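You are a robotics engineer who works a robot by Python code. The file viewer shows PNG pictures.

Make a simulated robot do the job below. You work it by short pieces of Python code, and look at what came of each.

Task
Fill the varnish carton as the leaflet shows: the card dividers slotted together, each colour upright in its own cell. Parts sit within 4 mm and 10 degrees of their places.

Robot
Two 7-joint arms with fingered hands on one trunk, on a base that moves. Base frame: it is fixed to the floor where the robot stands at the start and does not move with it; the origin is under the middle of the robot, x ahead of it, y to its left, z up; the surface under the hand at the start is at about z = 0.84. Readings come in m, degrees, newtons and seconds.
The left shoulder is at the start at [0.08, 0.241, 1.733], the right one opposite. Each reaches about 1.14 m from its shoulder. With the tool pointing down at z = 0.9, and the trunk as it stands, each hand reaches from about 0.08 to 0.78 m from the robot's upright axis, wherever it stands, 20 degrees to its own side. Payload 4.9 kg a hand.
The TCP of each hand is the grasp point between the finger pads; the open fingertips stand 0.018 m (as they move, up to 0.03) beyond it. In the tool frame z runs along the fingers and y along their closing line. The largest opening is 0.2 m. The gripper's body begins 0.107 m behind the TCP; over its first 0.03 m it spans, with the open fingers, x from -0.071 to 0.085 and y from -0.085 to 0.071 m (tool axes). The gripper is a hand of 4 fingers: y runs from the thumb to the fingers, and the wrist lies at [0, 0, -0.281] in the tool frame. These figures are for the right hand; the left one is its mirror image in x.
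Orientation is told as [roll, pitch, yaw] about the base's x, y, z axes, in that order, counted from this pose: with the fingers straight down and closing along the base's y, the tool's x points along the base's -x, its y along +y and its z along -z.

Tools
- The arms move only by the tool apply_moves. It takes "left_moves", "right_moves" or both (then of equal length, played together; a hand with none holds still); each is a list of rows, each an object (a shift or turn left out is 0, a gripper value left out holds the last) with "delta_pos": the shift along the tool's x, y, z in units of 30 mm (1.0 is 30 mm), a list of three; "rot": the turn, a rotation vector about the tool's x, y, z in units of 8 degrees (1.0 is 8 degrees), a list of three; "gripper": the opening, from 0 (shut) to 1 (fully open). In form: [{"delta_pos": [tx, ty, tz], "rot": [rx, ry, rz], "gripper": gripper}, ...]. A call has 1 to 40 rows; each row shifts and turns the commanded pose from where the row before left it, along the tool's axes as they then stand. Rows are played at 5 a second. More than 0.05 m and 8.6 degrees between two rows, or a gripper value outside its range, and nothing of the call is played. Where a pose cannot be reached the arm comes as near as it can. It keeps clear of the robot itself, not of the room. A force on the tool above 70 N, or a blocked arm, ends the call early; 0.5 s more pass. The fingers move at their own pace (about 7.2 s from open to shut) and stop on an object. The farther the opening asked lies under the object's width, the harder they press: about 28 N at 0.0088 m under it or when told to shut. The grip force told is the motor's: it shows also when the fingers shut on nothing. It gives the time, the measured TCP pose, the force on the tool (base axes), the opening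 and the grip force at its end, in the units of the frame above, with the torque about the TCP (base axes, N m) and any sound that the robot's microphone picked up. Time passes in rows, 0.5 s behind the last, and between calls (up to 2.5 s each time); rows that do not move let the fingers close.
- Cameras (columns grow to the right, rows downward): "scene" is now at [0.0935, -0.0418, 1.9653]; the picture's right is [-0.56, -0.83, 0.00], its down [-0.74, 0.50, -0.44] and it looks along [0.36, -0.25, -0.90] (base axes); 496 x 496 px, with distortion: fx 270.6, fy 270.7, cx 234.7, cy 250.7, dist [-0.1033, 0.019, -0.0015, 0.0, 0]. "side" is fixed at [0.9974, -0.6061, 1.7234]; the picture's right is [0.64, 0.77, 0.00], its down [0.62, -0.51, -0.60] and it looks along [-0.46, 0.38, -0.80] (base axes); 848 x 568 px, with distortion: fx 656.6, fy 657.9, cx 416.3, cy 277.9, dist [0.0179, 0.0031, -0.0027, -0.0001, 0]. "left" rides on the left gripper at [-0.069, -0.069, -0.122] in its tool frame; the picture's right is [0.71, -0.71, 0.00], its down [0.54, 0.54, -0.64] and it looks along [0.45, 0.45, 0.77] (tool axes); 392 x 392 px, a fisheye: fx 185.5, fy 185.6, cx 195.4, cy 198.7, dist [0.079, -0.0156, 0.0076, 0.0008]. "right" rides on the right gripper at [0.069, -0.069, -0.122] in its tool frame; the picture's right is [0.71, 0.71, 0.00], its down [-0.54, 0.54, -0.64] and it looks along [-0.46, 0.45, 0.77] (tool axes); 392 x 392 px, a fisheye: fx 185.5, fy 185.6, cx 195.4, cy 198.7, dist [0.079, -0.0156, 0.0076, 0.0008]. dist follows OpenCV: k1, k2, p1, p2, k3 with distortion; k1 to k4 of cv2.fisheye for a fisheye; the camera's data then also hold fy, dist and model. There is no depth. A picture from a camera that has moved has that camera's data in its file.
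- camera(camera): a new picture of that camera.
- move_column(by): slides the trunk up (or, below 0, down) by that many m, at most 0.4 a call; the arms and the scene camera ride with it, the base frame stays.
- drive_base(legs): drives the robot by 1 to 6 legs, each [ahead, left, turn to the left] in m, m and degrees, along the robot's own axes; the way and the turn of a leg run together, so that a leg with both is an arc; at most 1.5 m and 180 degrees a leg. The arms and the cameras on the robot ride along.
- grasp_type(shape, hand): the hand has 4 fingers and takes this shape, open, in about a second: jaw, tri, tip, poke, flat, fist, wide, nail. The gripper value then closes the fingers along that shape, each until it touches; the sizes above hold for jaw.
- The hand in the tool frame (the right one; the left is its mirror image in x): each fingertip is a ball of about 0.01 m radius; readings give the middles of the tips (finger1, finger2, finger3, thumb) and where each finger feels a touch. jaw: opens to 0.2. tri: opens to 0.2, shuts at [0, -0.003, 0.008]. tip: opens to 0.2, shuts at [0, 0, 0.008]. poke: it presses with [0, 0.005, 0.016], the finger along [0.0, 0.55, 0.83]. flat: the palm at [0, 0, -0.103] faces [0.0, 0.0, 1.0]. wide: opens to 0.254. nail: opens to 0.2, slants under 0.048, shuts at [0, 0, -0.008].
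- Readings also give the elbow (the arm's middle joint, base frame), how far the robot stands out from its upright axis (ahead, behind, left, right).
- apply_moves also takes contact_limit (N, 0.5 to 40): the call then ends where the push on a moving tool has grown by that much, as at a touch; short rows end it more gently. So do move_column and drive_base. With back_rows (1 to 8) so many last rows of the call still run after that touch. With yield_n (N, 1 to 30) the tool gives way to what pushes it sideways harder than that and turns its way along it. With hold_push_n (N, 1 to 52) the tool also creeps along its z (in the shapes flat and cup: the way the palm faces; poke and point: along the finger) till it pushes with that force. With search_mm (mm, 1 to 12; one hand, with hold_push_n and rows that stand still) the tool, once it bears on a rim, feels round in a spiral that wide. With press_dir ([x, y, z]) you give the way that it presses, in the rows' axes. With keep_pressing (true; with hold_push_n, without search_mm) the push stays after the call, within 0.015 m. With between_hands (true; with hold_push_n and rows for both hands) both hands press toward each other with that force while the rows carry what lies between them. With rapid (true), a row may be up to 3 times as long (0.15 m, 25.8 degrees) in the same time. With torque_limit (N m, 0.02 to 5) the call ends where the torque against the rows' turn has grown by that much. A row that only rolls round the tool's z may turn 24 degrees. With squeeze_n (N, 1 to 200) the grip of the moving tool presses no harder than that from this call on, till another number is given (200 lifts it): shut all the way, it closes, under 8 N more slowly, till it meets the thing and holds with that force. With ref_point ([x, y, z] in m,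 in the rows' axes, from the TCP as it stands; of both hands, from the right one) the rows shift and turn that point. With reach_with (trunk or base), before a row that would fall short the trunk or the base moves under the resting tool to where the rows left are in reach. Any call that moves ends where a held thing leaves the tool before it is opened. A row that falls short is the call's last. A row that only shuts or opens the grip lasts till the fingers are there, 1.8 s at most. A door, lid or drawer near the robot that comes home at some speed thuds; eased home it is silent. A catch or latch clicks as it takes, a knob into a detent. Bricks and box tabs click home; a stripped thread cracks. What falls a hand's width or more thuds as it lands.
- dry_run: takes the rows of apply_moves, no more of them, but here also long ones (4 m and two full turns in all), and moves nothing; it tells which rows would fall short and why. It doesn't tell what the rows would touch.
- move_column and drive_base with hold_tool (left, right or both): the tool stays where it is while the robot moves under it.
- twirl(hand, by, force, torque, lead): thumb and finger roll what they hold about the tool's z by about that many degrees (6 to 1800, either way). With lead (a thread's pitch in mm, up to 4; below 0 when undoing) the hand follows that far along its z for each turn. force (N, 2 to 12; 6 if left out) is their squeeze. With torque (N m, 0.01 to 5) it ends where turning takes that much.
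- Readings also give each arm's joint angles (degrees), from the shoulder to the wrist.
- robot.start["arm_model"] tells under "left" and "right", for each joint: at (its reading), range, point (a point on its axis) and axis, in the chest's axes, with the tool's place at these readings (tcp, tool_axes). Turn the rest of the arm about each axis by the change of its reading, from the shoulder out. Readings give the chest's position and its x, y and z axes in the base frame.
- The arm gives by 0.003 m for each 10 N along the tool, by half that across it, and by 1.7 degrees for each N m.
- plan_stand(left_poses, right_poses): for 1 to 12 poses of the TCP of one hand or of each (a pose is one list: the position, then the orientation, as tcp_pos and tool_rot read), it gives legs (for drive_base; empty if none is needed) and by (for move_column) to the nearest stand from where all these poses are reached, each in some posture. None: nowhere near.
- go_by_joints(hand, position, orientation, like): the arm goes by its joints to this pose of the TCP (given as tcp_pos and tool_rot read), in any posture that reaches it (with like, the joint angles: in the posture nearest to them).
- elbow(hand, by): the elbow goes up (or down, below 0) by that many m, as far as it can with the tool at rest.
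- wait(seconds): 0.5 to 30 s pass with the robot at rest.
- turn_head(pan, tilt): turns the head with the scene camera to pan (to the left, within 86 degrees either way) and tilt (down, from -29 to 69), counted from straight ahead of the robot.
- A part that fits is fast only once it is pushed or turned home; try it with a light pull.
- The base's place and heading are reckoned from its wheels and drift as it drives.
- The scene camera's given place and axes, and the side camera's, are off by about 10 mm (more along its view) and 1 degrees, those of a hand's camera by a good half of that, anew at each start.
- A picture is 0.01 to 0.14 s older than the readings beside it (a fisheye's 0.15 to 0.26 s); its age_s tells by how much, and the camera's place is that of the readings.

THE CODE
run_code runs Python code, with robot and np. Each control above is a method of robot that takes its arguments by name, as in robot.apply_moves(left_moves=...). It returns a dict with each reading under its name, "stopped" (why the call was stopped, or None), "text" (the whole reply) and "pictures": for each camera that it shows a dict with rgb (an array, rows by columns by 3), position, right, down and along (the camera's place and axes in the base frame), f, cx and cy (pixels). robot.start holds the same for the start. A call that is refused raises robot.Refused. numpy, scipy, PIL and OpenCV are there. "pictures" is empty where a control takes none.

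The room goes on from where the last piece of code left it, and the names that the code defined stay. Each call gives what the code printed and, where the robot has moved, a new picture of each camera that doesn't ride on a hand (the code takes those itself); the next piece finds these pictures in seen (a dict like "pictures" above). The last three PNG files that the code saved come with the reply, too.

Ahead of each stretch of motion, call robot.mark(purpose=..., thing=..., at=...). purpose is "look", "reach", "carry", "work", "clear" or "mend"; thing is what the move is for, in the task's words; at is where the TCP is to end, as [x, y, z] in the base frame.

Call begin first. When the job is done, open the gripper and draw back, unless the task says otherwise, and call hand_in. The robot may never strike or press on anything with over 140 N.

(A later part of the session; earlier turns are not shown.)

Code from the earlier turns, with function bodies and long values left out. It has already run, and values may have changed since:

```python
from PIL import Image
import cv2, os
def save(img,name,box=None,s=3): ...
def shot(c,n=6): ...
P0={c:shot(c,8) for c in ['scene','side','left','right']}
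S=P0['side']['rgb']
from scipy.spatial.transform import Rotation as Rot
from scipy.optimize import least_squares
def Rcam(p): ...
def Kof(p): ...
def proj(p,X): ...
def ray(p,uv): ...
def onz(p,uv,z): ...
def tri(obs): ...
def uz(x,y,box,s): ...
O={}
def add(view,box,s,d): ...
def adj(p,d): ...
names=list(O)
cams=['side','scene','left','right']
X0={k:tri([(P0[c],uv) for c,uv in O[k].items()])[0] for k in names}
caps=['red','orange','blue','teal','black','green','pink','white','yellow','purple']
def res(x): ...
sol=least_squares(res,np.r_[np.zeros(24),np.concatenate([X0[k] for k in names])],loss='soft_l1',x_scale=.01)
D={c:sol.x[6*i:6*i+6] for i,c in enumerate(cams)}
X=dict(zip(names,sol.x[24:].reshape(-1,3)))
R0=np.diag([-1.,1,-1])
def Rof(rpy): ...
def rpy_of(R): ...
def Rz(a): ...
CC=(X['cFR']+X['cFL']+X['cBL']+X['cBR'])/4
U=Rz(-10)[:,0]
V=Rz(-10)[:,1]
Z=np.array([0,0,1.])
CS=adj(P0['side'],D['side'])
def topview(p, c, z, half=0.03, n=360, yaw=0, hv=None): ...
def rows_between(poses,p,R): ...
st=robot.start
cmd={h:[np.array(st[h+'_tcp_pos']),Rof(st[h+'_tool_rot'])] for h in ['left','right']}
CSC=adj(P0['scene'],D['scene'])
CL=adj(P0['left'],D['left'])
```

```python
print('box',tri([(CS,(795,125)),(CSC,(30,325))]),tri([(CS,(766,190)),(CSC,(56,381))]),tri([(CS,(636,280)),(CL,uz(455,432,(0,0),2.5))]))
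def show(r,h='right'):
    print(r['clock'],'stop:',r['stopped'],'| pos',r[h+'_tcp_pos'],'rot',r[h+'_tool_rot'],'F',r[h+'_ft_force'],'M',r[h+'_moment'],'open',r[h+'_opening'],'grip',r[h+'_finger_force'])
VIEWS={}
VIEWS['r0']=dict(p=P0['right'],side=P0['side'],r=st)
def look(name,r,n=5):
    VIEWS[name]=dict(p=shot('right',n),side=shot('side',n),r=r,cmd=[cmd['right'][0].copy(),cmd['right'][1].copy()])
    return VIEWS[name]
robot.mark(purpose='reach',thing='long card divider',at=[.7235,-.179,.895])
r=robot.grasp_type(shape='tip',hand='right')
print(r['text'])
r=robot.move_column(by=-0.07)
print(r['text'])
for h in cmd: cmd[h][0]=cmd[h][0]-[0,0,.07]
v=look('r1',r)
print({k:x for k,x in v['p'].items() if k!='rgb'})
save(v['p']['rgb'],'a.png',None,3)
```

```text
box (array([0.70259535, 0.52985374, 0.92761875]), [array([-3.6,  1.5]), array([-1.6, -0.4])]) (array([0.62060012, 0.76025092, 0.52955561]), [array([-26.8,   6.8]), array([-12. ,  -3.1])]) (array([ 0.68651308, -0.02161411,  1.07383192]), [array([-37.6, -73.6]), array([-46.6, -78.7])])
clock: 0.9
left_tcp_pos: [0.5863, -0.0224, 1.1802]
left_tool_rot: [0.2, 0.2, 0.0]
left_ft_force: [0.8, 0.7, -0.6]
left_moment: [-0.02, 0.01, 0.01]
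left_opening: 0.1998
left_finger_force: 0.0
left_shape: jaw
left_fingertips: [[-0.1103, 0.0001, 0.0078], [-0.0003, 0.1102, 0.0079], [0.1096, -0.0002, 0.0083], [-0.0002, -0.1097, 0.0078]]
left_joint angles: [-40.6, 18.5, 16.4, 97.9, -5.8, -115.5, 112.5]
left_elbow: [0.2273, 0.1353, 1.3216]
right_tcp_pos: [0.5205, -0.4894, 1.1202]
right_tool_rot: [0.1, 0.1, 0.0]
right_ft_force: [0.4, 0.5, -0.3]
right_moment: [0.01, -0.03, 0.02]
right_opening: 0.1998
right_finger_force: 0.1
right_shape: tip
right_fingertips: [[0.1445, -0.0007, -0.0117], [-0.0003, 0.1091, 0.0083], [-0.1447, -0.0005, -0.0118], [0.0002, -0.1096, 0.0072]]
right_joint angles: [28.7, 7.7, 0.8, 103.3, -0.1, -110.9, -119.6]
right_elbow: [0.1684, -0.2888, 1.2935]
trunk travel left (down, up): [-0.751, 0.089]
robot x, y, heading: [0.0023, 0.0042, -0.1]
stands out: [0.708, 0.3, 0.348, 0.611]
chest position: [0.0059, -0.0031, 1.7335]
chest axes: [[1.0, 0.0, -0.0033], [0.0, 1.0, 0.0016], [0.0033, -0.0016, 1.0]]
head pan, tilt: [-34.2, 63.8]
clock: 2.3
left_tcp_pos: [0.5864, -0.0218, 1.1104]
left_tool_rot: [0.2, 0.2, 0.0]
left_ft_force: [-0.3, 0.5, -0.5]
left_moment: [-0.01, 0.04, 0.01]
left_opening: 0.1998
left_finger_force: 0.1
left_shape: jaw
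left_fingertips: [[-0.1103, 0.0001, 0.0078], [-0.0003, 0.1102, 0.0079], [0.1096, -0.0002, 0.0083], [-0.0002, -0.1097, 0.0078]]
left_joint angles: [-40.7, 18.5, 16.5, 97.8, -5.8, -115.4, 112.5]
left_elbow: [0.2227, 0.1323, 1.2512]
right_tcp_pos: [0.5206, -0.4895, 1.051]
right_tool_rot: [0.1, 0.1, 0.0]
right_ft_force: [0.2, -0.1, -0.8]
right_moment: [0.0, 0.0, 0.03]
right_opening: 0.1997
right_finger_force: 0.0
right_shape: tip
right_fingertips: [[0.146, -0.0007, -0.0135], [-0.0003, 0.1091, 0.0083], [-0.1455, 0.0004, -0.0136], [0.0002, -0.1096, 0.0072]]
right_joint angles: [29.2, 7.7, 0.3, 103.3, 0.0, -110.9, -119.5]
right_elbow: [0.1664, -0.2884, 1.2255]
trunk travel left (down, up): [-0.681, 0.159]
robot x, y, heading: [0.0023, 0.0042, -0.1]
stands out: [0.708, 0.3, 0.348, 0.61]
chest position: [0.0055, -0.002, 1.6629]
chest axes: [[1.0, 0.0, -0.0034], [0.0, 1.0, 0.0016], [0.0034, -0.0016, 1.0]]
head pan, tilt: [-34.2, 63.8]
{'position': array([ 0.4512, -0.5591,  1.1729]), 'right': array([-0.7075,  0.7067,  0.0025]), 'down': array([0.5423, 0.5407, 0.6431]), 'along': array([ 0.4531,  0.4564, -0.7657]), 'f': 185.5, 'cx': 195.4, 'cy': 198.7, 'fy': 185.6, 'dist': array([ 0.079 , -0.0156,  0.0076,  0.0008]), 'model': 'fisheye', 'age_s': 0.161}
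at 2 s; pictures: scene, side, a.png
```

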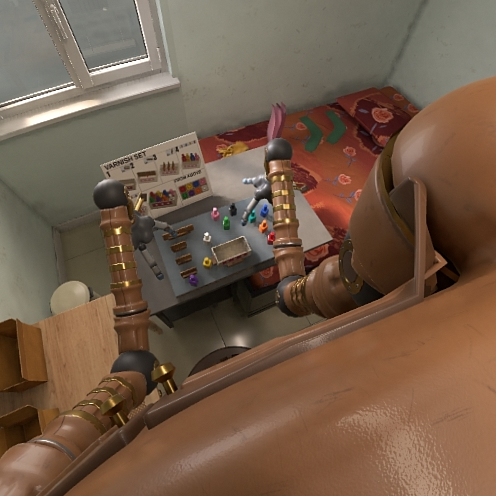

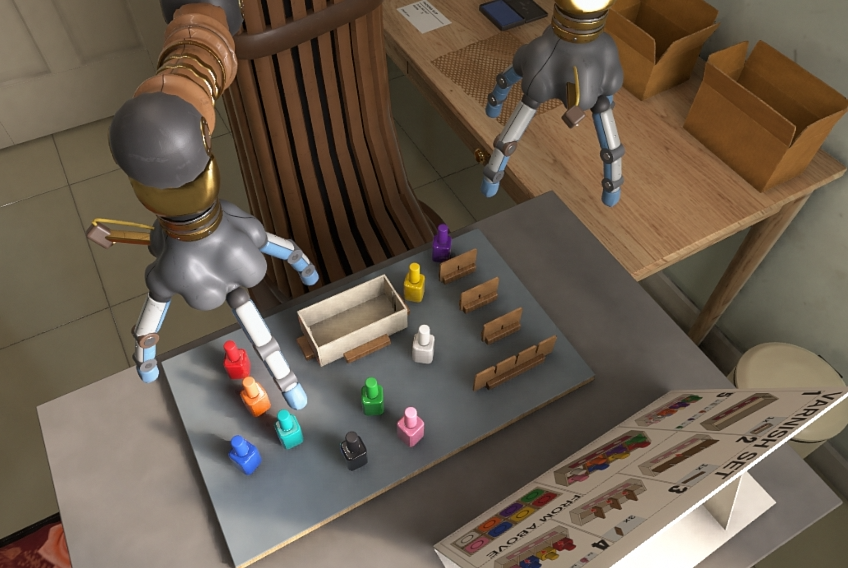

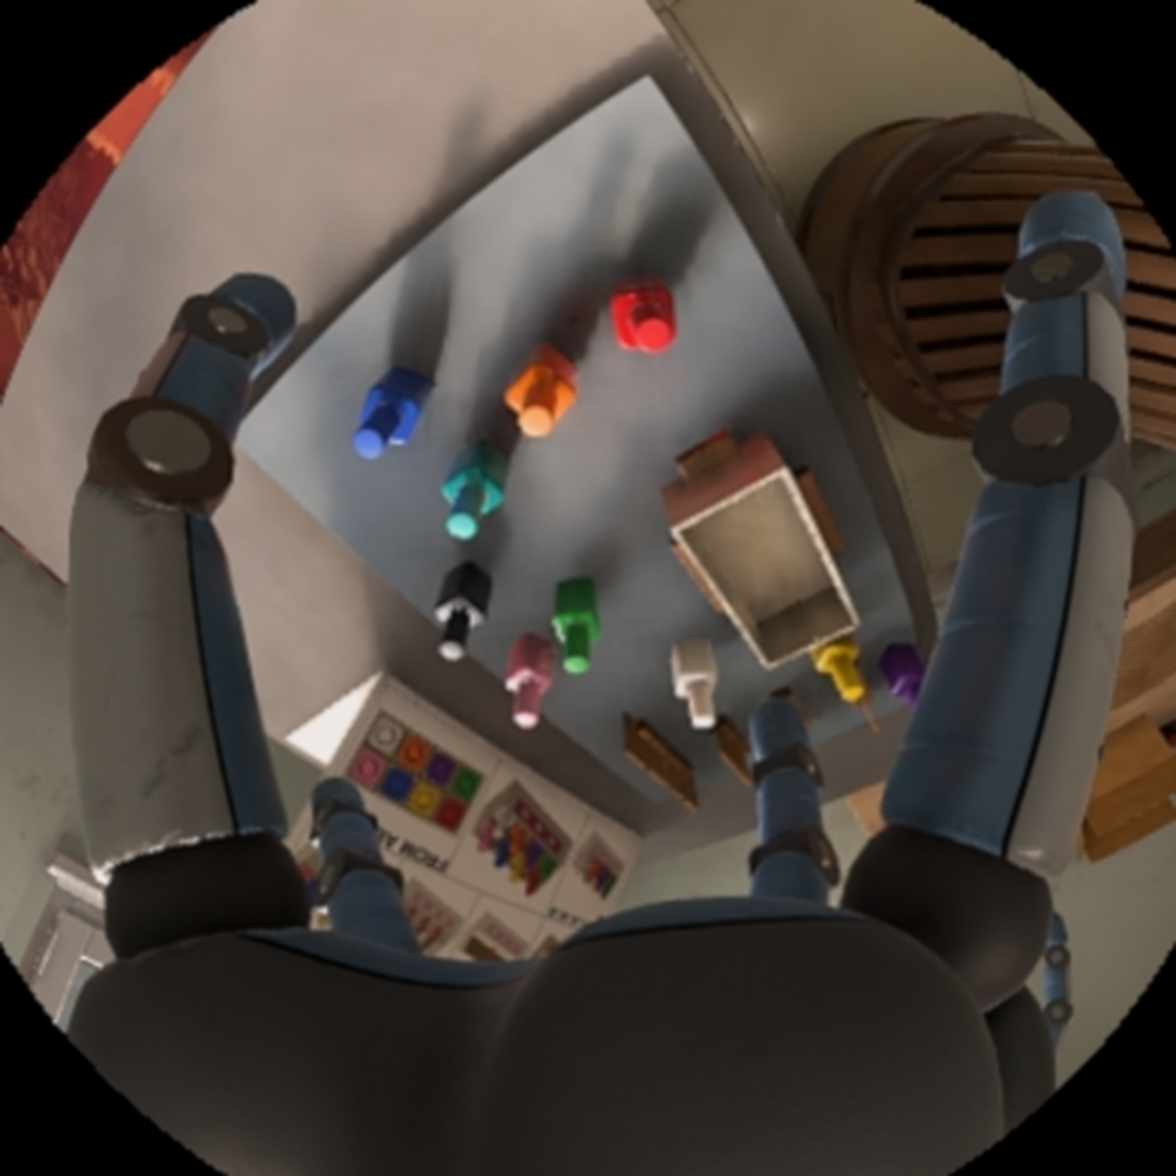

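```python
from scipy.ndimage import gaussian_filter1d
def path(p0,Rs,wps,R1,n=None,step=.028,blend=.012,rspan=(0,1),g=None,ease=True):
    pts=np.array([p0]+[np.array(w,float) for w in wps]); s=np.r_[0,np.cumsum(np.linalg.norm(np.diff(pts,axis=0),axis=1))]+np.arange(len(pts))*1e-9
    L=s[-1]; N=600; ss=np.linspace(0,L,N); Q=np.stack([np.interp(ss,s,pts[:,i]) for i in range(3)],1)
    if len(wps)>1 and blend>0:
        E=np.r_[2*Q[0]-Q[:0:-1],Q,2*Q[-1]-Q[-2::-1]]; Q=gaussian_filter1d(E,blend/L*N,axis=0)[N-1:2*N-1]
    rv=Rot.from_matrix(R1@Rs.T).as_rotvec(); ang=np.degrees(np.linalg.norm(rv))
    f=np.clip((ss/L-rspan[0])/(rspan[1]-rspan[0]),0,1); f=.5*f+.5*(3*f**2-2*f**3)
    cost=np.r_[0,np.cumsum(np.maximum(np.linalg.norm(np.diff(Q,axis=0),axis=1)/step,np.diff(f)*ang/8.0)+1e-9)]
    nmin=int(np.ceil(cost[-1]*(1.22 if ease else 1))); n=max(n or 1,nmin)
    t=np.linspace(0,1,1001); vel=np.minimum(1,np.minimum(t,1-t)/.17+.02) if ease else np.ones_like(t)
    c=np.r_[0,np.cumsum(vel[1:])]; c/=c[-1]
    idx=np.interp(np.interp(np.arange(1,n+1)/n,t,c)*cost[-1],cost,np.arange(N))
    return [(np.array([np.interp(i,np.arange(N),Q[:,k]) for k in range(3)]),Rot.from_rotvec(rv*np.interp(i,np.arange(N),f)).as_matrix()@Rs,g) for i in idx]
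LOG=[]
def play(poses,left=None,quiet=False,**kw):
    a=dict(right_moves=rows_between(poses,*cmd['right']))
    if left: a['left_moves']=rows_between(left,*cmd['left'])
    r=robot.apply_moves(**a,**kw)
    cmd['right']=[poses[-1][0].copy(),poses[-1][1].copy()]
    if left: cmd['left']=[left[-1][0].copy(),left[-1][1].copy()]
    e=(np.array(r['right_tcp_pos'])-cmd['right'][0])*1000
    if not quiet: show(r); print('   meas-cmd mm',e.round(1),'cmd rot',rpy_of(cmd['right'][1]).round(1))
    extra=[l for l in r['text'].split('\n') if not l.startswith(('clock','left_','right_','trunk','robot x','stands','chest','head'))]
    if extra: print('   ',extra)
    if r['stopped']: cmd['right'][0]=np.array(r['right_tcp_pos'])
    LOG.append(r); return r
def B(u,v,z): return np.array([CC[0],CC[1],0])+U*u/1000+V*v/1000+Z*z
tgt=B(180.3,174+16,.945)
ps=path(*cmd['right'],[tgt+[-.01,-.02,.05],tgt],Rof([0,0,-100]),n=28,blend=.02,rspan=(0,.9),g=.13)
k=13
pl=path(*cmd['left'],[[.60,.22,1.06]],Rof([0,0,0]),n=k)
print(len(ps),len(pl))
print(robot.dry_run(right_moves=rows_between(ps,*cmd['right']),left_moves=rows_between(pl+[pl[-1]]*(len(ps)-k),*cmd['left']))['text'])
robot.mark(purpose='reach',thing='long card divider',at=B(180.3,190,.897).tolist())
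r=play(ps[:k],left=pl)
v=look('r2',r); save(v['p']['rgb'],'a.png',None,3)
r=play(ps[k:])
v=look('r3',r); save(v['p']['rgb'],'b.png',None,3)
print(r['text'])
```

```text
28 13
every row is in reach
left fingertips at the last pose, as now bent (base frame): [[0.709, 0.221, 1.052], [0.599, 0.331, 1.051], [0.489, 0.221, 1.051], [0.599, 0.111, 1.052]]
right fingertips at the last pose, as now bent (base frame): [[0.75, -0.018, 0.959], [0.832, -0.181, 0.939], [0.7, -0.306, 0.96], [0.617, -0.143, 0.939]]
6.2 stop: None | pos [0.6202, -0.3294, 1.0257] rot [0.0, 0.0, -49.7] F [0.0, 0.3, -0.3] M [-0.04, 0.0, 0.0] open 0.0246 grip 0.0
   meas-cmd mm [-1.8  1.8  4. ] cmd rot [  0.    0.1 -50. ]
    ["left joints allow a turn about the tool's z of: [260.0, -90.0]", "right joints allow a turn about the tool's z of: [230.0, -130.0]"]
9.6 stop: None | pos [0.7256, -0.1614, 0.9456] rot [0.1, -0.2, -100.1] F [0.3, 0.3, 0.1] M [-0.01, -0.02, 0.02] open 0.0254 grip 0.1
   meas-cmd mm [-0.6  2.1  0.6] cmd rot [   0.    0. -100.]
    ["right joints allow a turn about the tool's z of: [170.0, -200.0]"]
clock: 9.6
left_tcp_pos: [0.5991, 0.2217, 1.0595]
left_tool_rot: [-0.4, -0.2, -0.2]
left_ft_force: [0.6, -0.4, 0.4]
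left_moment: [0.0, -0.01, 0.02]
left_opening: 0.1998
left_finger_force: 0.0
left_shape: jaw
left_fingertips: [[-0.1103, 0.0001, 0.0078], [-0.0003, 0.1102, 0.0079], [0.1096, -0.0002, 0.0083], [-0.0002, -0.1097, 0.0078]]
left_joint angles: [-23.3, 10.1, 24.4, 102.2, -4.1, -111.0, 87.7]
left_elbow: [0.1921, 0.2116, 1.2309]
right_tcp_pos: [0.7256, -0.1614, 0.9456]
right_tool_rot: [0.1, -0.2, -100.1]
right_ft_force: [0.3, 0.3, 0.1]
right_moment: [-0.01, -0.02, 0.02]
right_opening: 0.0254
right_finger_force: 0.1
right_shape: tip
right_fingertips: [[0.1464, 0.0005, -0.0127], [0.0005, 0.0238, 0.0077], [-0.146, -0.0003, -0.0133], [-0.0002, -0.0217, 0.0071]]
right_joint angles: [-6.8, 25.9, -0.5, 62.9, 0.0, -88.5, 17.3]
right_elbow: [0.3128, -0.2121, 1.2796]
right joints allow a turn about the tool's z of: [170.0, -200.0]
trunk travel left (down, up): [-0.681, 0.159]
robot x, y, heading: [0.0023, 0.0042, -0.1]
stands out: [0.802, 0.3, 0.344, 0.328]
chest position: [0.0076, -0.0005, 1.6636]
chest axes: [[1.0, 0.0, -0.0041], [0.0, 1.0, -0.0001], [0.0041, 0.0001, 1.0]]
head pan, tilt: [-34.2, 63.8]
at 10 s; pictures: scene, side, a.png, b.png
```

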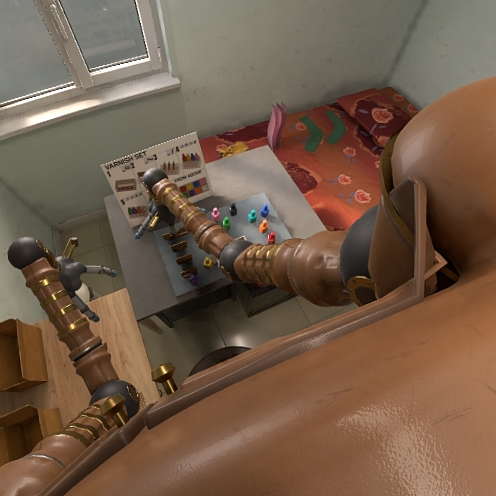

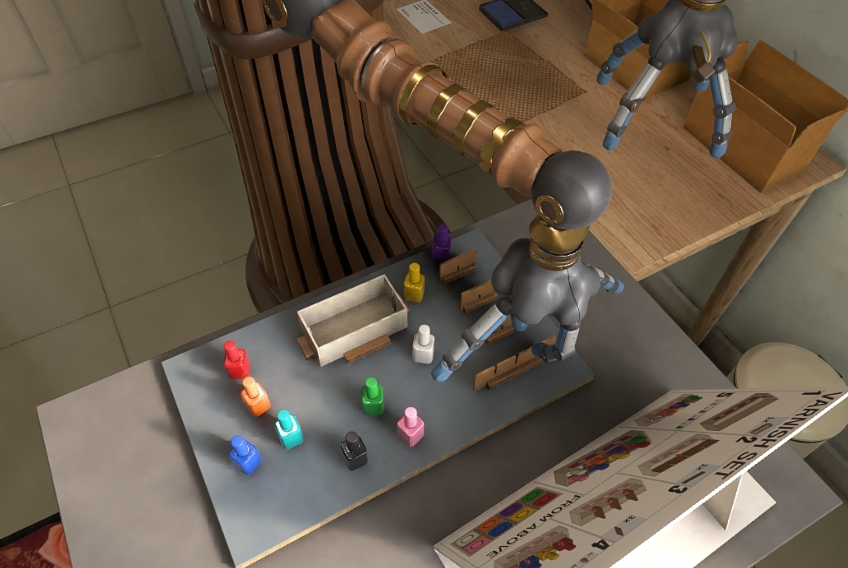

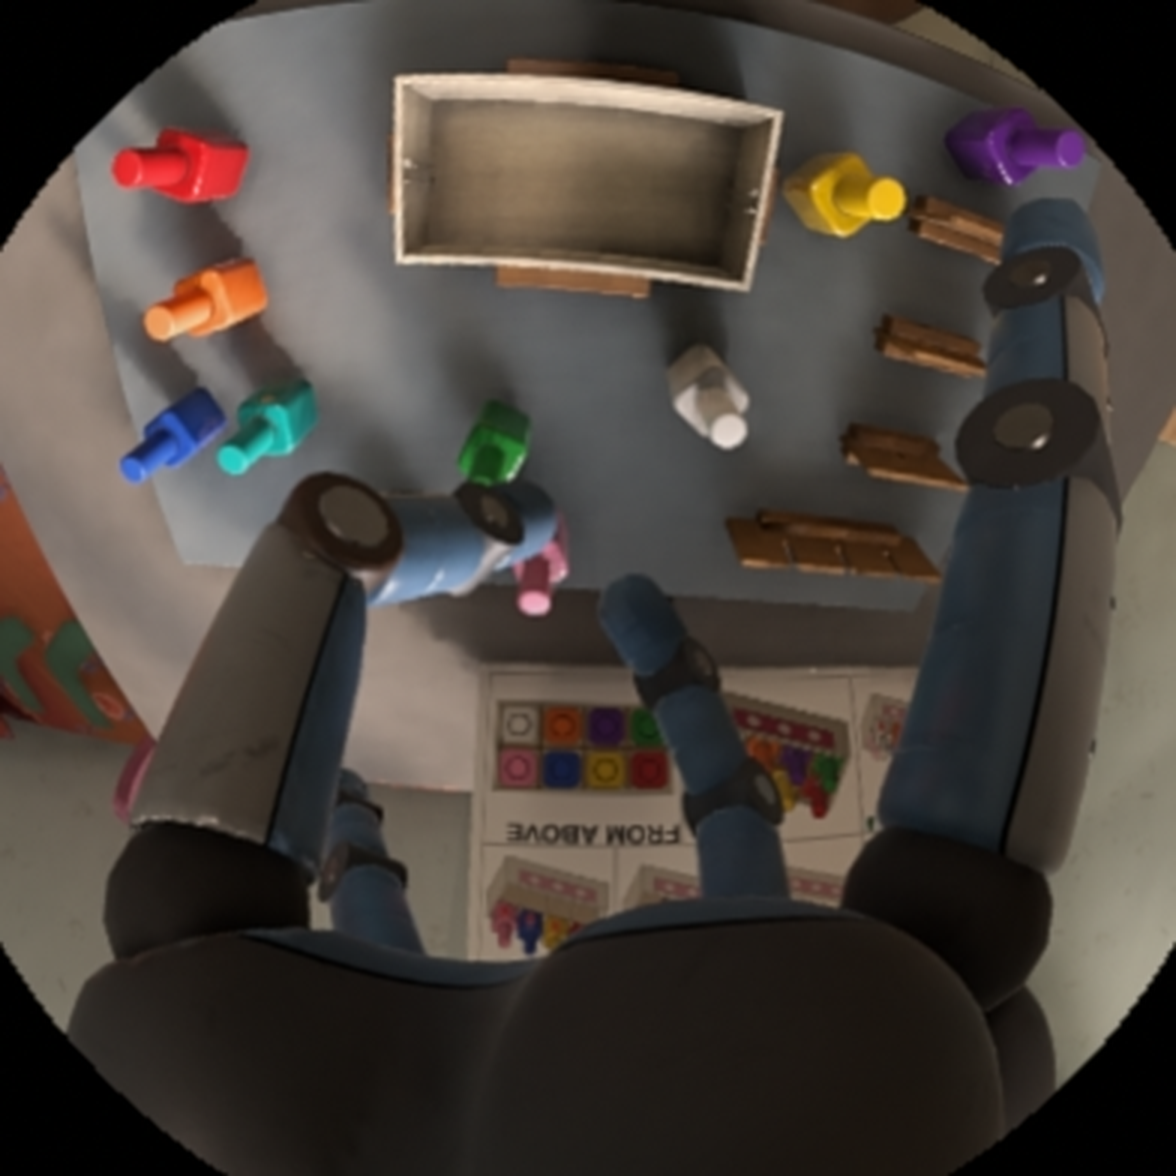

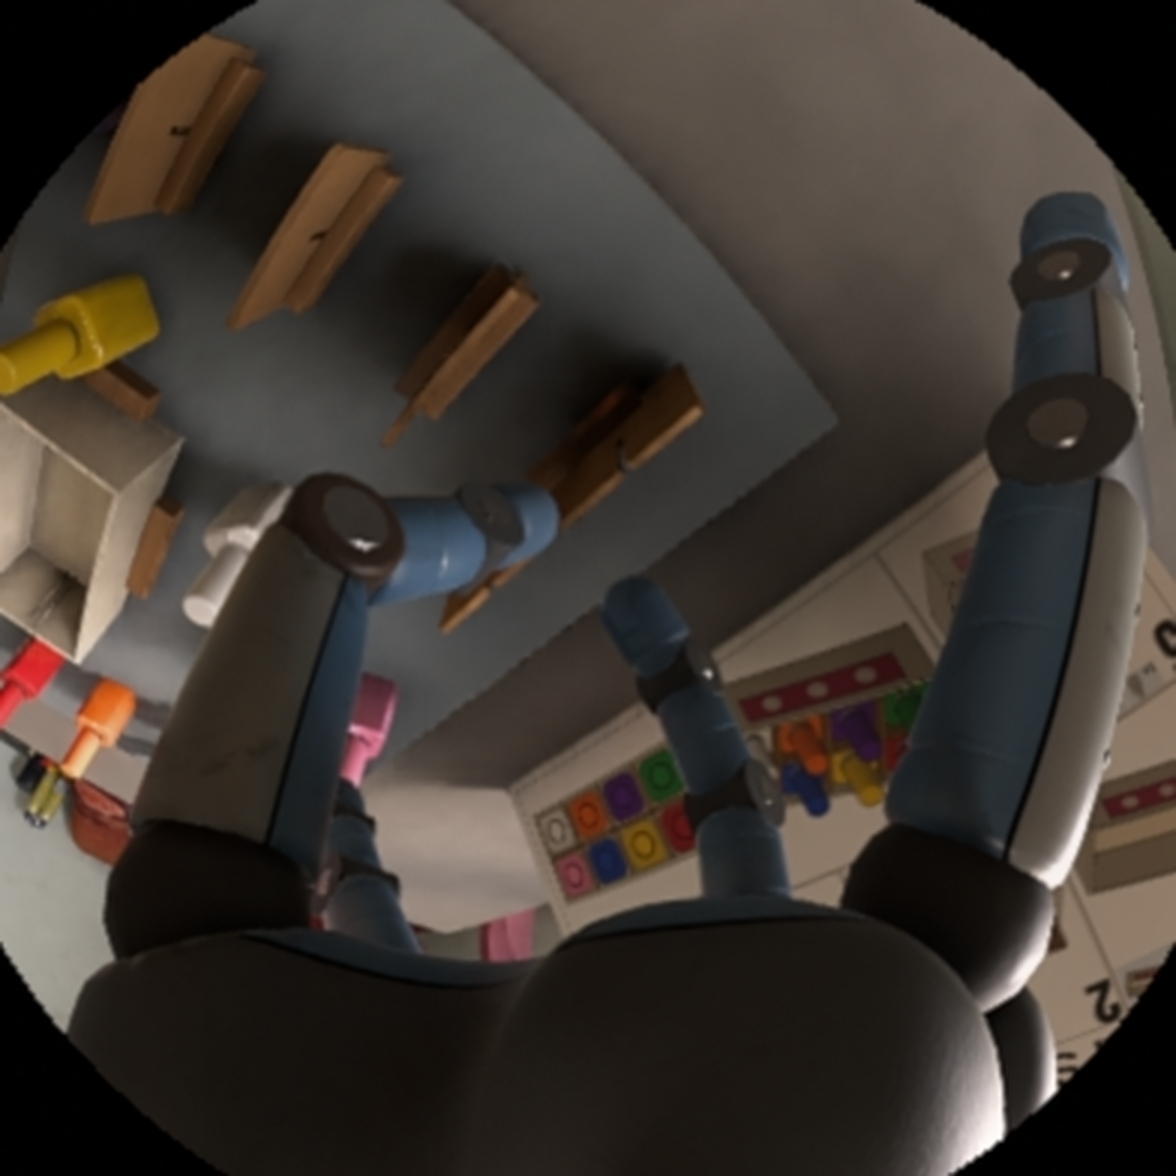

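```python
TC=np.array([.069,-.069,-.122])
for k,v in VIEWS.items():
    r=v['r']; R=Rof(r['right_tool_rot']); print(k,(R.T@(v['p']['position']-r['right_tcp_pos'])*1000).round(1),(Rcam(v['p'])@R).round(4).tolist())
rr=robot.camera(camera='right'); print(rr.keys()); print(rr['text'])
save(VIEWS['r2']['p']['rgb'],'a.png',(30,10,200,215),7)
save(VIEWS['r2']['p']['rgb'],'b.png',(200,10,370,215),7)
save(VIEWS['r3']['p']['rgb'],'c.png',(0,0,290,230),5)
```

```text
r0 [  69.2  -68.6 -123.7] [[0.707, 0.7072, 0.0017], [-0.541, 0.5424, -0.6427], [-0.4555, 0.4535, 0.7661]]
r1 [  69.6  -69.4 -121.9] [[0.7075, 0.7067, -0.0], [-0.5412, 0.5418, -0.6431], [-0.4545, 0.455, 0.7658]]
r2 [  67.5  -69.3 -121.5] [[0.7078, 0.7064, -0.0004], [-0.5418, 0.5425, -0.642], [-0.4533, 0.4546, 0.7667]]
r3 [  66.9  -69.7 -121.4] [[0.7073, 0.7069, -0.0007], [-0.5413, 0.541, -0.6437], [-0.4547, 0.4557, 0.7653]]
dict_keys(['stopped', 'text', 'taken', 'pictures'])
taken
at 10 s; pictures: a.png, b.png, c.png
```

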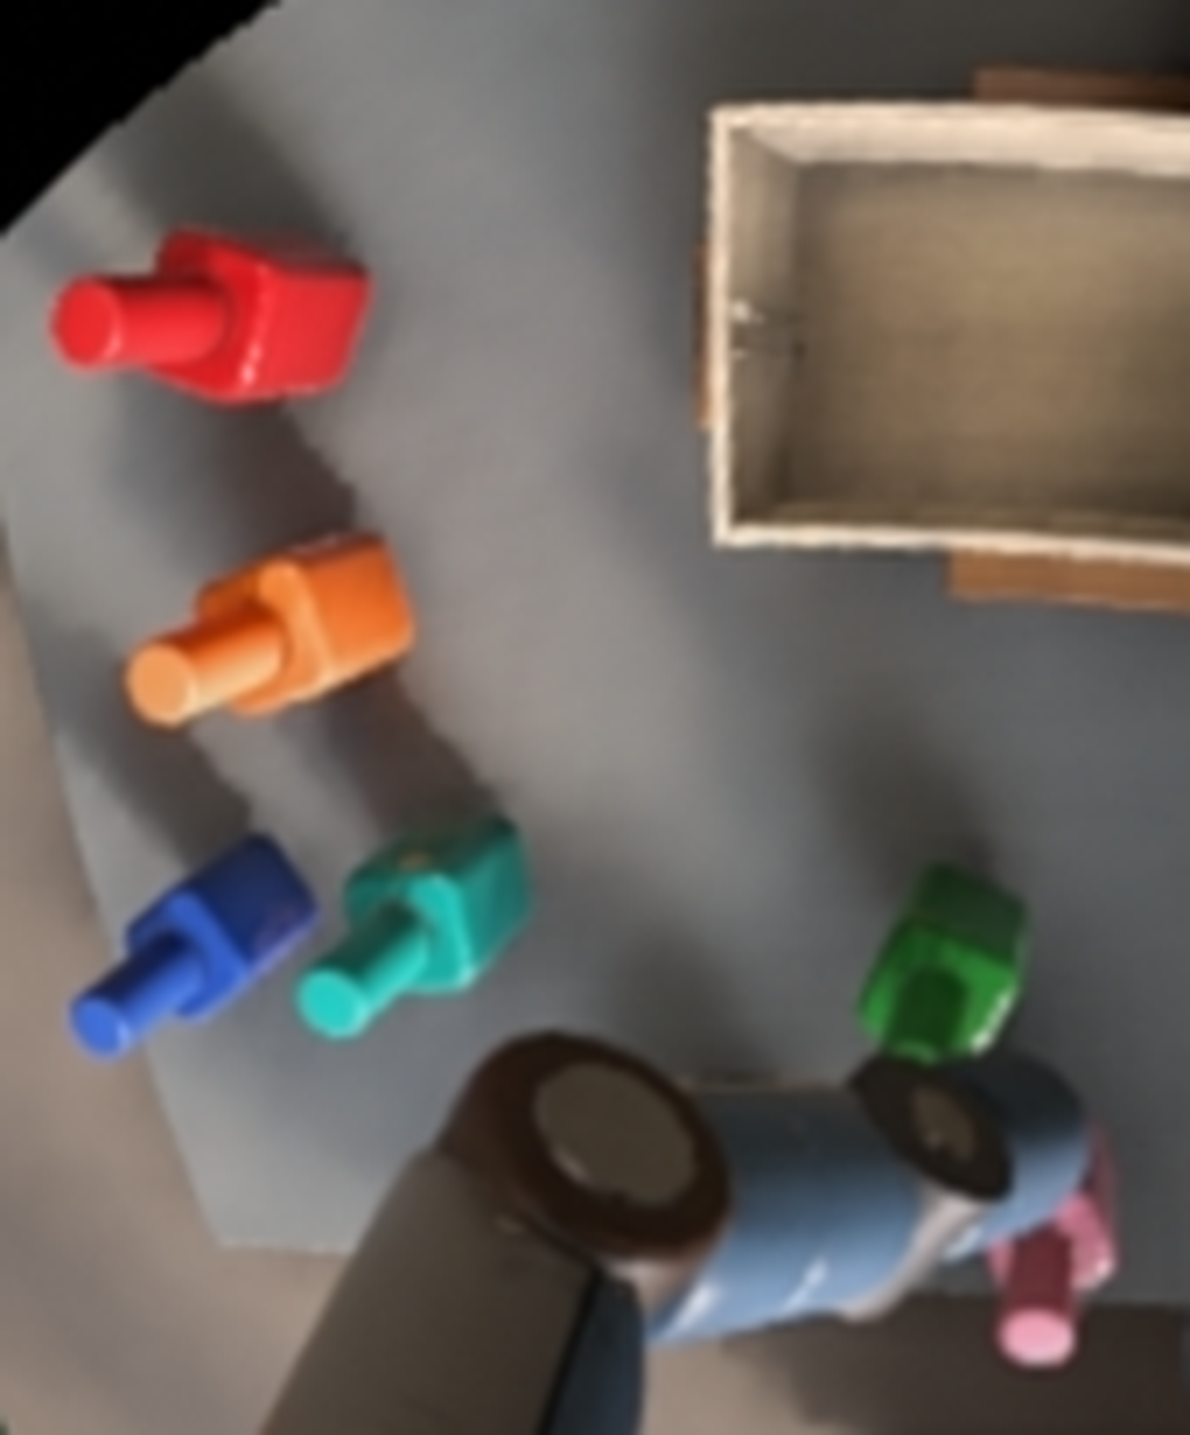

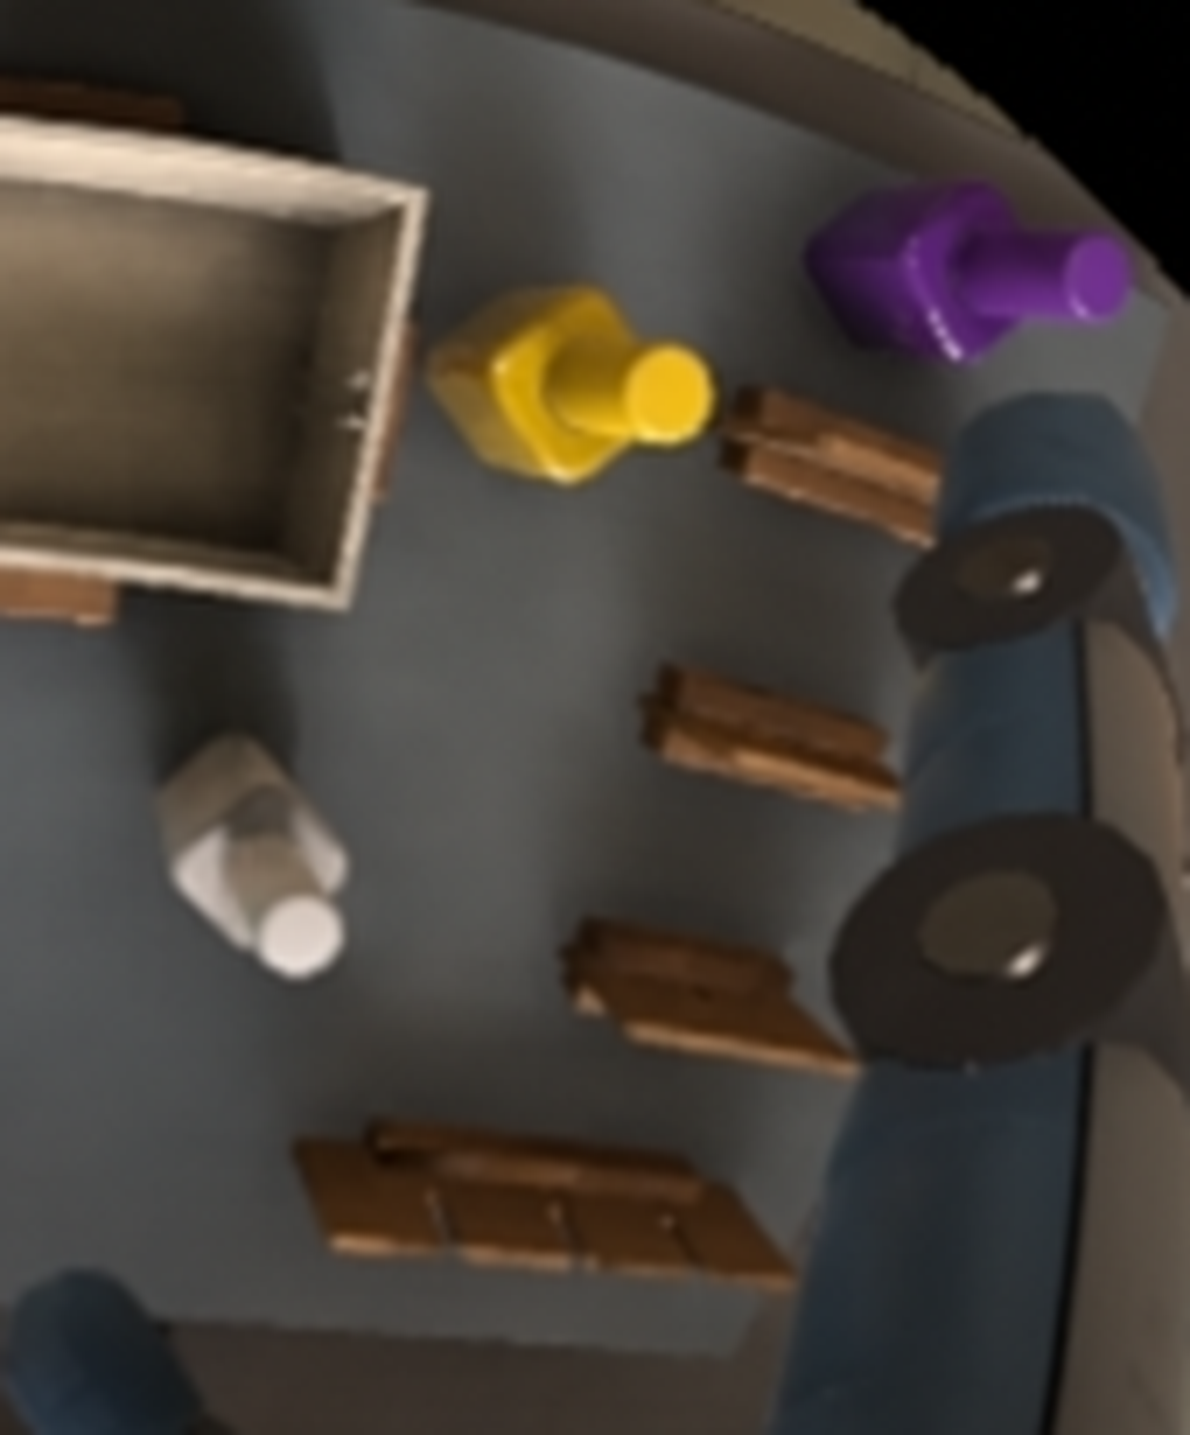

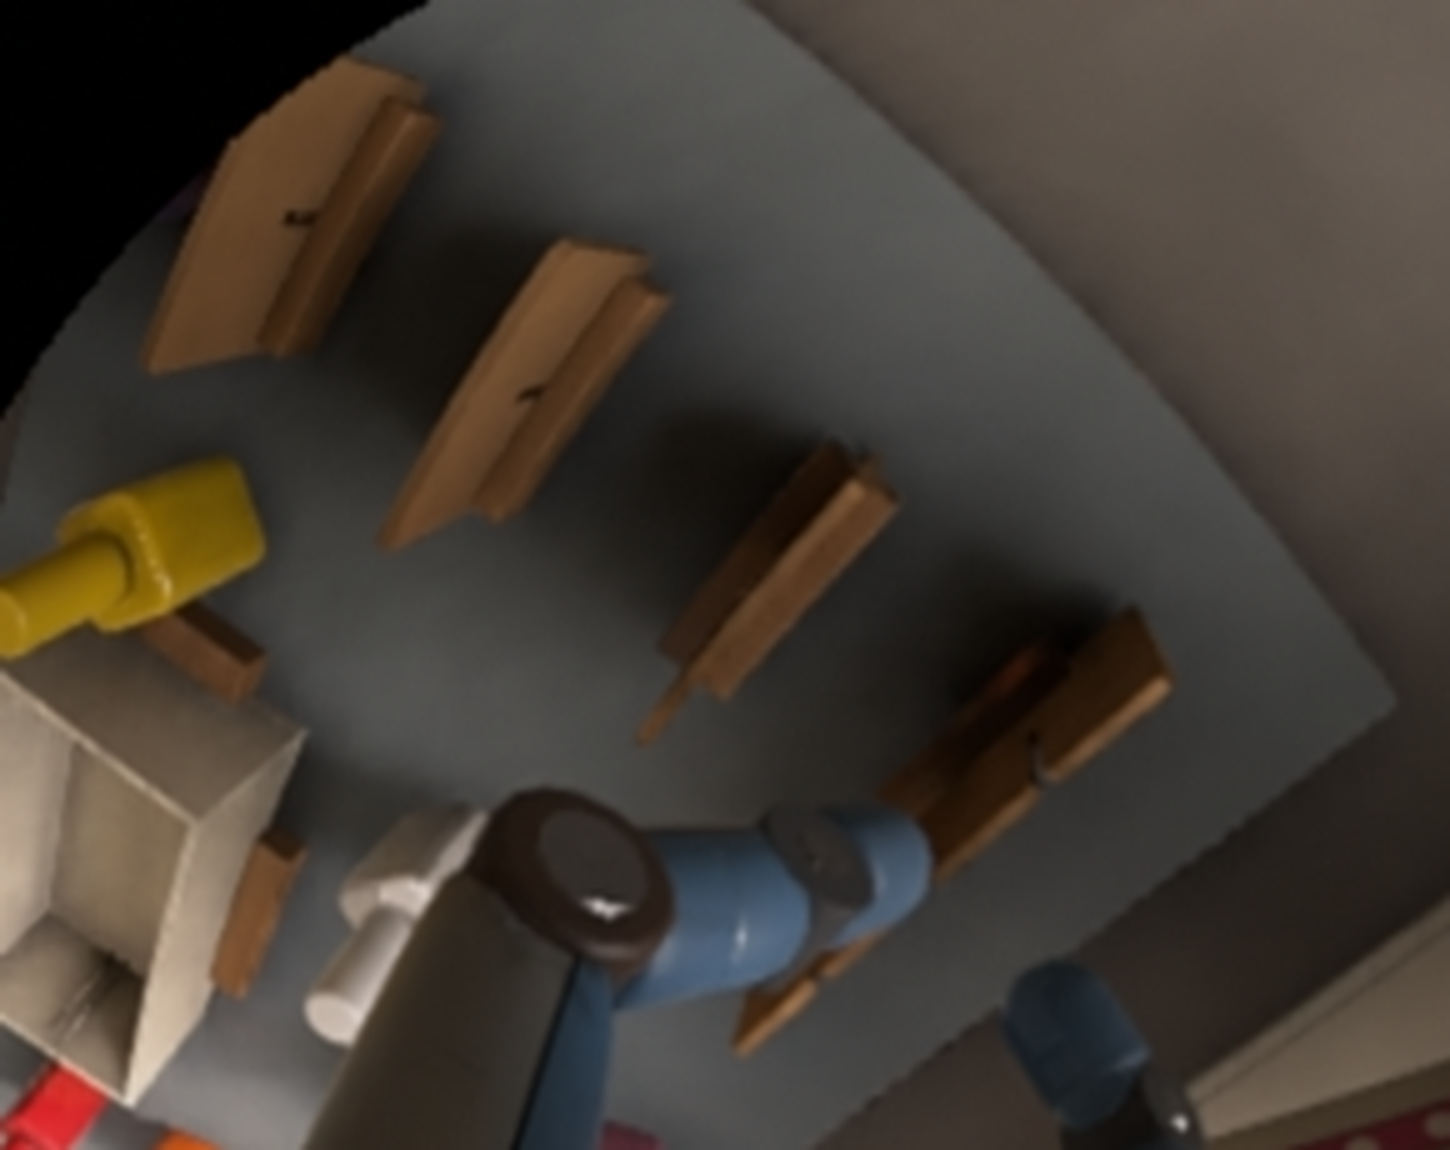

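```python
for k in O:
    if 'right' in O[k]: O[k]['r0']=O[k].pop('right')
add('r2',(30,10),7,dict(red=(85,322),orange=(160,684),blue=(99,1020),teal=(333,1000),pink=(1037,1337),cFR=(712,104),cBR=(714,546),bBR=(222,1243)))
add('r2',(200,10),7,dict(cFL=(428,190),cBL=(348,611),yellow=(669,394),purple=(1098,276),white=(300,936),d3R=(624,1029),dLR=(332,1243),bBL=(733,1357),d2R=(708,764),d1R=(820,440)))
add('r3',(0,0),5,dict(d1R=(148,371),d1L=(229,146),d2R=(386,546),d2L=(564,243),d3R=(643,742),d3L=(858,484),dLR=(739,1052),dLL=(1168,681),bBL=(1397,703),cBL=(192,823),cBR=(130,1106),white=(329,1018),cBLb=(306,733)))
add('side',(290,268),12,dict(cFR=(82,522),cFL=(1134,70),cBL=(1410,492),cBR=(338,967),cBLb=(1410,708)))
add('side',(465,298),13,dict(d3R=(247,352),d3L=(738,117),dLR=(145,1000),dLL=(1188,482)))
add('left',(135,0),6,dict(cBLb=(866,292)))
add('r0',(0,0),2.5,dict(bBR=(231,333)))
add('r1',(0,0),3,dict(red=(654,335),orange=(536,421),blue=(369,442),teal=(461,524),black=(451,650),green=(576,664),pink=(525,719),white=(703,721),yellow=(854,694),cFR=(783,467),cBR=(669,532),cBL=(769,667),cFL=(858,625),bFR=(649,75)))
RCT=np.array([[.70711,.70711,0],[-.5414,.5414,-.6432],[-.4548,.4548,.7657]]); u_,_,v_=np.linalg.svd(RCT); RCT=u_@v_
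def toolprior(v):
    r=v['r']; Ra=Rof(r['right_tool_rot']); Rb=Rcam(v['p']).T@RCT
    pb=v['p']['position']-Rb@TC
    return (np.array(r['right_tcp_pos'])+pb)/2, Rot.from_matrix([Ra,Rb]).mean().as_matrix()
def camfrom(p,R,he,base):
    q=dict(base); q['position']=p+R@TC; q['right'],q['down'],q['along']=RCT@R.T
    return adj(q,he)
def BA(hv,sp=.0007,sr=.12):
    global X,D,HE,CAM,TOOL,CS
    names=[k for k in O if len(O[k])>1]; fx=['side','scene','left']
    pri={k:toolprior(VIEWS[k]) for k in hv}
    def unpack(x):
        C={c:adj(P0[c],x[6*i:6*i+6]) for i,c in enumerate(fx)}; he=x[18:24]; T={}
        for i,k in enumerate(hv):
            d=x[24+6*i:30+6*i]; T[k]=(pri[k][0]+d[:3],Rot.from_rotvec(d[3:]).as_matrix()@pri[k][1]); C[k]=camfrom(*T[k],he,VIEWS[k]['p'])
        return C,T,dict(zip(names,x[24+6*len(hv):].reshape(-1,3)))
    def res(x,det=False):
        C,T,Y=unpack(x); r=[]
        for c in C:
            ks=[k for k in names if c in O[k]]
            if not ks: continue
            e=proj(C[c],[Y[k] for k in ks])-np.array([O[k][c] for k in ks]); r+=list(e.ravel()/.35)
            if det: print(c,'rms',e.std().round(2),[(k,a.round(1).tolist()) for k,a in zip(ks,e) if np.abs(a).max()>.8])
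        for i in range(4):
            f=1 if i<2 else .55
            r+=list(x[6*i:6*i+3]/(.007*f))+list(x[6*i+3:6*i+6]/np.radians(.6*f))
        for i in range(len(hv)):
            d=x[24+6*i:30+6*i]; r+=list(d[:3]/sp)+list(d[3:]/np.radians(sr))
        for g in [caps,['cFR','cFL','cBL','cBR'],['bFL','bBL','bFR','bBR','cBLb'],['d1R','d1L','d2R','d2L','d3R','d3L'],['dLR','dLL']]:
            z=np.array([Y[k][2] for k in g]); r+=list((z-z.mean())/.0002)
        return np.array(r)
    x0=np.r_[np.zeros(24+6*len(hv)),np.zeros(3*len(names))]
    C,_,_=unpack(x0)
    x0[24+6*len(hv):]=np.concatenate([X[k] if k in X else tri([(C[c],uv) for c,uv in O[k].items() if c in C])[0] for k in names])
    s=least_squares(res,x0,loss='soft_l1',f_scale=1.5,x_scale=.01); res(s.x,True)
    CAM,TOOL,X=unpack(s.x); HE=s.x[18:24]; D['side']=s.x[:6]; CS=CAM['side']
    sd=np.sqrt(np.diag(np.linalg.inv(s.jac.T@s.jac)))
    print('HE',(HE[:3]*1e3).round(1),np.degrees(HE[3:]).round(2),'sd',(sd[18:21]*1e3).round(1),'tool axes',(HE[:3]@RCT*1e3).round(1))
    print('side',(s.x[:3]*1e3).round(1),np.degrees(s.x[3:6]).round(2))
    for k in hv:
        v=VIEWS[k]; Rb=Rcam(v['p']).T@RCT
        print(k,'true-read',((TOOL[k][0]-v['r']['right_tcp_pos'])*1e3).round(1),'true-cam',((TOOL[k][0]-v['p']['position']+Rb@TC)*1e3).round(1),'true-cmd',((TOOL[k][0]-v['cmd'][0])*1e3).round(1) if 'cmd' in v else '',rpy_of(TOOL[k][1]).round(2))
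BA(['r0','r1','r2','r3'])
CC=(X['cFR']+X['cFL']+X['cBL']+X['cBR'])/4; print(CC)
def uv_(P): P=np.asarray(P); return np.stack([(P-CC)@U*1e3,(P-CC)@V*1e3,P[...,2]*1e3],-1).round(1)
for k in X: print(k,uv_(X[k]))
```

```text
side rms 1.29 [('d1R', [-0.3, 1.3]), ('d1L', [-8.9, 0.8]), ('d2R', [0.6, 0.9]), ('bBL', [0.4, -1.1])]
scene rms 0.23 []
left rms 1.14 [('cBR', [2.6, -1.4]), ('d1L', [5.8, -0.8])]
r0 rms 0.65 [('purple', [0.1, 0.9]), ('d1L', [0.3, -3.7]), ('dLR', [0.8, 0.9])]
r1 rms 0.36 [('cFR', [0.9, 0.0])]
r2 rms 0.57 [('d2R', [2.8, -1.0])]
r3 rms 1.88 [('cBL', [1.0, -0.0]), ('white', [1.2, 0.1]), ('d1L', [1.0, -9.5]), ('d3R', [-0.8, 0.1])]
HE [ 2.  -1.1 -0.9] [-0.17  0.13  0.32] sd [1.4 2.4 2. ] tool axes [2.4 0.4 0. ]
side [10.2 -4.   3.7] [-0.35 -0.02 -0.54]
r0 true-read [-0.5 -0.2  0.7] true-cam [-0.4 -0.4 -0.9] true-cmd  [0.1  0.08 0.03]
r1 true-read [-0.  -0.3  0.5] true-cam [0.7 0.1 0.6] true-cmd [-0.3 -0.4  1.1] [0.09 0.1  0.06]
r2 true-read [ 0.5 -0.  -1. ] true-cam [-0.   1.1 -0.4] true-cmd [-1.2  1.7  2.9] [-1.000e-02  6.000e-02 -4.974e+01]
r3 true-read [-0.6 -1.2 -0.1] true-cam [0.3 0.8 0.5] true-cmd [-1.3  0.9  0.5] [   0.12   -0.22 -100.12]
[ 0.51539472 -0.31940087  0.90514515]
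cFR [-37.6 -73.5 905.1]
cFL [-37.   73.3 905.1]
cBL [ 37.3  73.1 905.2]
cBR [ 37.3 -72.9 905.1]
purple [-57.8 190.1 927.9]
yellow [-11.3 112.4 928. ]
white [ 93.4  70.2 928.1]
green [132.7 -34.3 928. ]
pink [196.7  -8.2 928. ]
d1R [-14.2 161.4 899. ]
d1L [-19.8 215.3 899.3]
d2R [ 51.3 161.8 899. ]
d2L [ 50.5 228.4 899.1]
d3R [115.7 161.1 899. ]
d3L [115.7 228.7 899.1]
dLR [180.8 105.6 900.1]
dLL [181.4 243.3 900.2]
bFL [-81.6 277.4 854.6]
bBL [245.6 278.  854.5]
red [ -14.4 -181.2  928. ]
orange [  52.3 -178.1  928. ]
teal [ 119.8 -155.5  928. ]
blue [ 124.5 -219.7  928. ]
black [190.  -90.9 928.1]
bFR [ -84.6 -278.3  854.6]
bBR [ 242.9 -277.2  854.6]
cBLb [ 38.   72.1 854.7]
at 10 s; pictures: none, as the robot has not moved
```

```python
del O['d1L']['r3'],O['cBR']['left'],O['d2R']['r2']
BA(['r0','r1','r2','r3'])
CC=(X['cFR']+X['cFL']+X['cBL']+X['cBR'])/4; print(CC)
for k in X: print(k,uv_(X[k]),end='; ')
from PIL import ImageDraw
def overlay(p,name,lines=(),pts=(),box=None,s=5,gain=1):
    img=np.clip(255*(p['rgb']/255.)**(1/gain),0,255).astype(np.uint8)
    box=box or (0,0,img.shape[1],img.shape[0])
    im=Image.fromarray(img).crop(box); im=im.resize((int(im.width*s),int(im.height*s)),Image.LANCZOS); d=ImageDraw.Draw(im)
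    f=lambda P:(proj(p,P)-box[:2]+.5)*s-.5
    for L in lines:
        L=np.asarray(L); Q=np.concatenate([np.linspace(L[i],L[i+1],8) for i in range(len(L)-1)])
        d.line([tuple(q) for q in f(Q)],fill=(0,255,0),width=1)
    for P in pts:
        x,y=f(np.asarray(P)); d.line([(x-6,y),(x+6,y)],fill=(0,255,255)); d.line([(x,y-6),(x,y+6)],fill=(0,255,255))
    if name: im.save(name)
    return im
def ball(p,c,r=.01):
    v=c-p['position']; v=v/np.linalg.norm(v); a=np.cross(v,[.3,.2,1]); a/=np.linalg.norm(a); b=np.cross(v,a)
    t=np.linspace(0,2*np.pi,25)[:,None]; return c+r*(np.cos(t)*a+np.sin(t)*b)
p,R=TOOL['r3']; tips=[p+R@t for t in VIEWS['r3']['r']['right_fingertips']]
overlay(CAM['r3'],'a.png',[ball(CAM['r3'],t) for t in tips],tips,(90,50,392,290),5,1.5)
cs=dict(CS); cs['rgb']=VIEWS['r3']['side']['rgb']
overlay(cs,'b.png',[ball(cs,t) for t in tips],tips,(420,230,640,400),6)
p,R=TOOL['r2']; tips=[p+R@t for t in VIEWS['r2']['r']['right_fingertips']]
cs['rgb']=VIEWS['r2']['side']['rgb']
overlay(cs,'c.png',[ball(cs,t) for t in tips],tips,(330,150,540,390),5)
```

```text
side rms 0.38 [('cBR', [-0.3, 0.9]), ('d1R', [-0.4, 1.4]), ('bBL', [0.4, -1.1])]
scene rms 0.22 []
left rms 0.25 []
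r0 rms 0.3 [('purple', [0.2, 0.9]), ('dLR', [0.9, 0.9])]
r1 rms 0.35 [('cFR', [1.0, 0.1])]
r2 rms 0.25 []
r3 rms 0.42 [('cBL', [1.1, -0.1]), ('white', [1.3, 0.1])]
HE [ 1.7 -1.2 -0.8] [-0.12  0.16  0.32] sd [1.4 2.4 2. ] tool axes [2.2 0.2 0.1]
side [ 9.4 -2.1  3.4] [-0.25  0.02 -0.55]
r0 true-read [-0.5 -0.1  0.7] true-cam [-0.4 -0.3 -0.9] true-cmd  [0.11 0.08 0.  ]
r1 true-read [-0.1 -0.3  0.5] true-cam [0.6 0.1 0.6] true-cmd [-0.4 -0.4  1.1] [0.1  0.1  0.05]
r2 true-read [ 0.7 -0.  -1.1] true-cam [ 0.1  1.1 -0.5] true-cmd [-1.1  1.7  2.8] [-2.000e-02  5.000e-02 -4.977e+01]
r3 true-read [-0.7 -1.2 -0. ] true-cam [0.2 0.8 0.5] true-cmd [-1.4  1.   0.6] [   0.11   -0.2  -100.06]
[ 0.51528271 -0.31957129  0.90490962]
cFR [-37.7 -73.5 904.9]; cFL [-37.1  73.5 904.9]; cBL [ 37.3  73.2 905. ]; cBR [ 37.5 -73.2 904.9]; purple [-58.  190.3 927.6]; yellow [-11.4 112.5 927.7]; white [ 93.3  70.2 927.8]; green [132.7 -34.3 927.7]; pink [196.7  -8.3 927.7]; d1R [-14.4 161.4 898.7]; d1L [-14.7 228.8 898.8]; d2R [ 50.6 162.  898.7]; d2L [ 50.1 228.5 898.7]; d3R [115.6 161.2 898.7]; d3L [115.5 228.8 898.7]; dLR [180.8 105.7 899.7]; dLL [181.2 243.4 899.8]; bFL [-82.  278.  854.3]; bBL [245.5 278.3 854.2]; red [ -14.4 -181.2  927.7]; orange [  52.4 -178.2  927.7]; teal [ 119.8 -155.6  927.7]; blue [ 124.6 -219.8  927.7]; black [190.1 -91.  927.8]; bFR [ -84.7 -278.3  854.3]; bBR [ 242.9 -277.2  854.3]; cBLb [ 37.7  72.3 854.4];
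at 10 s; pictures: a.png, b.png, c.png
```

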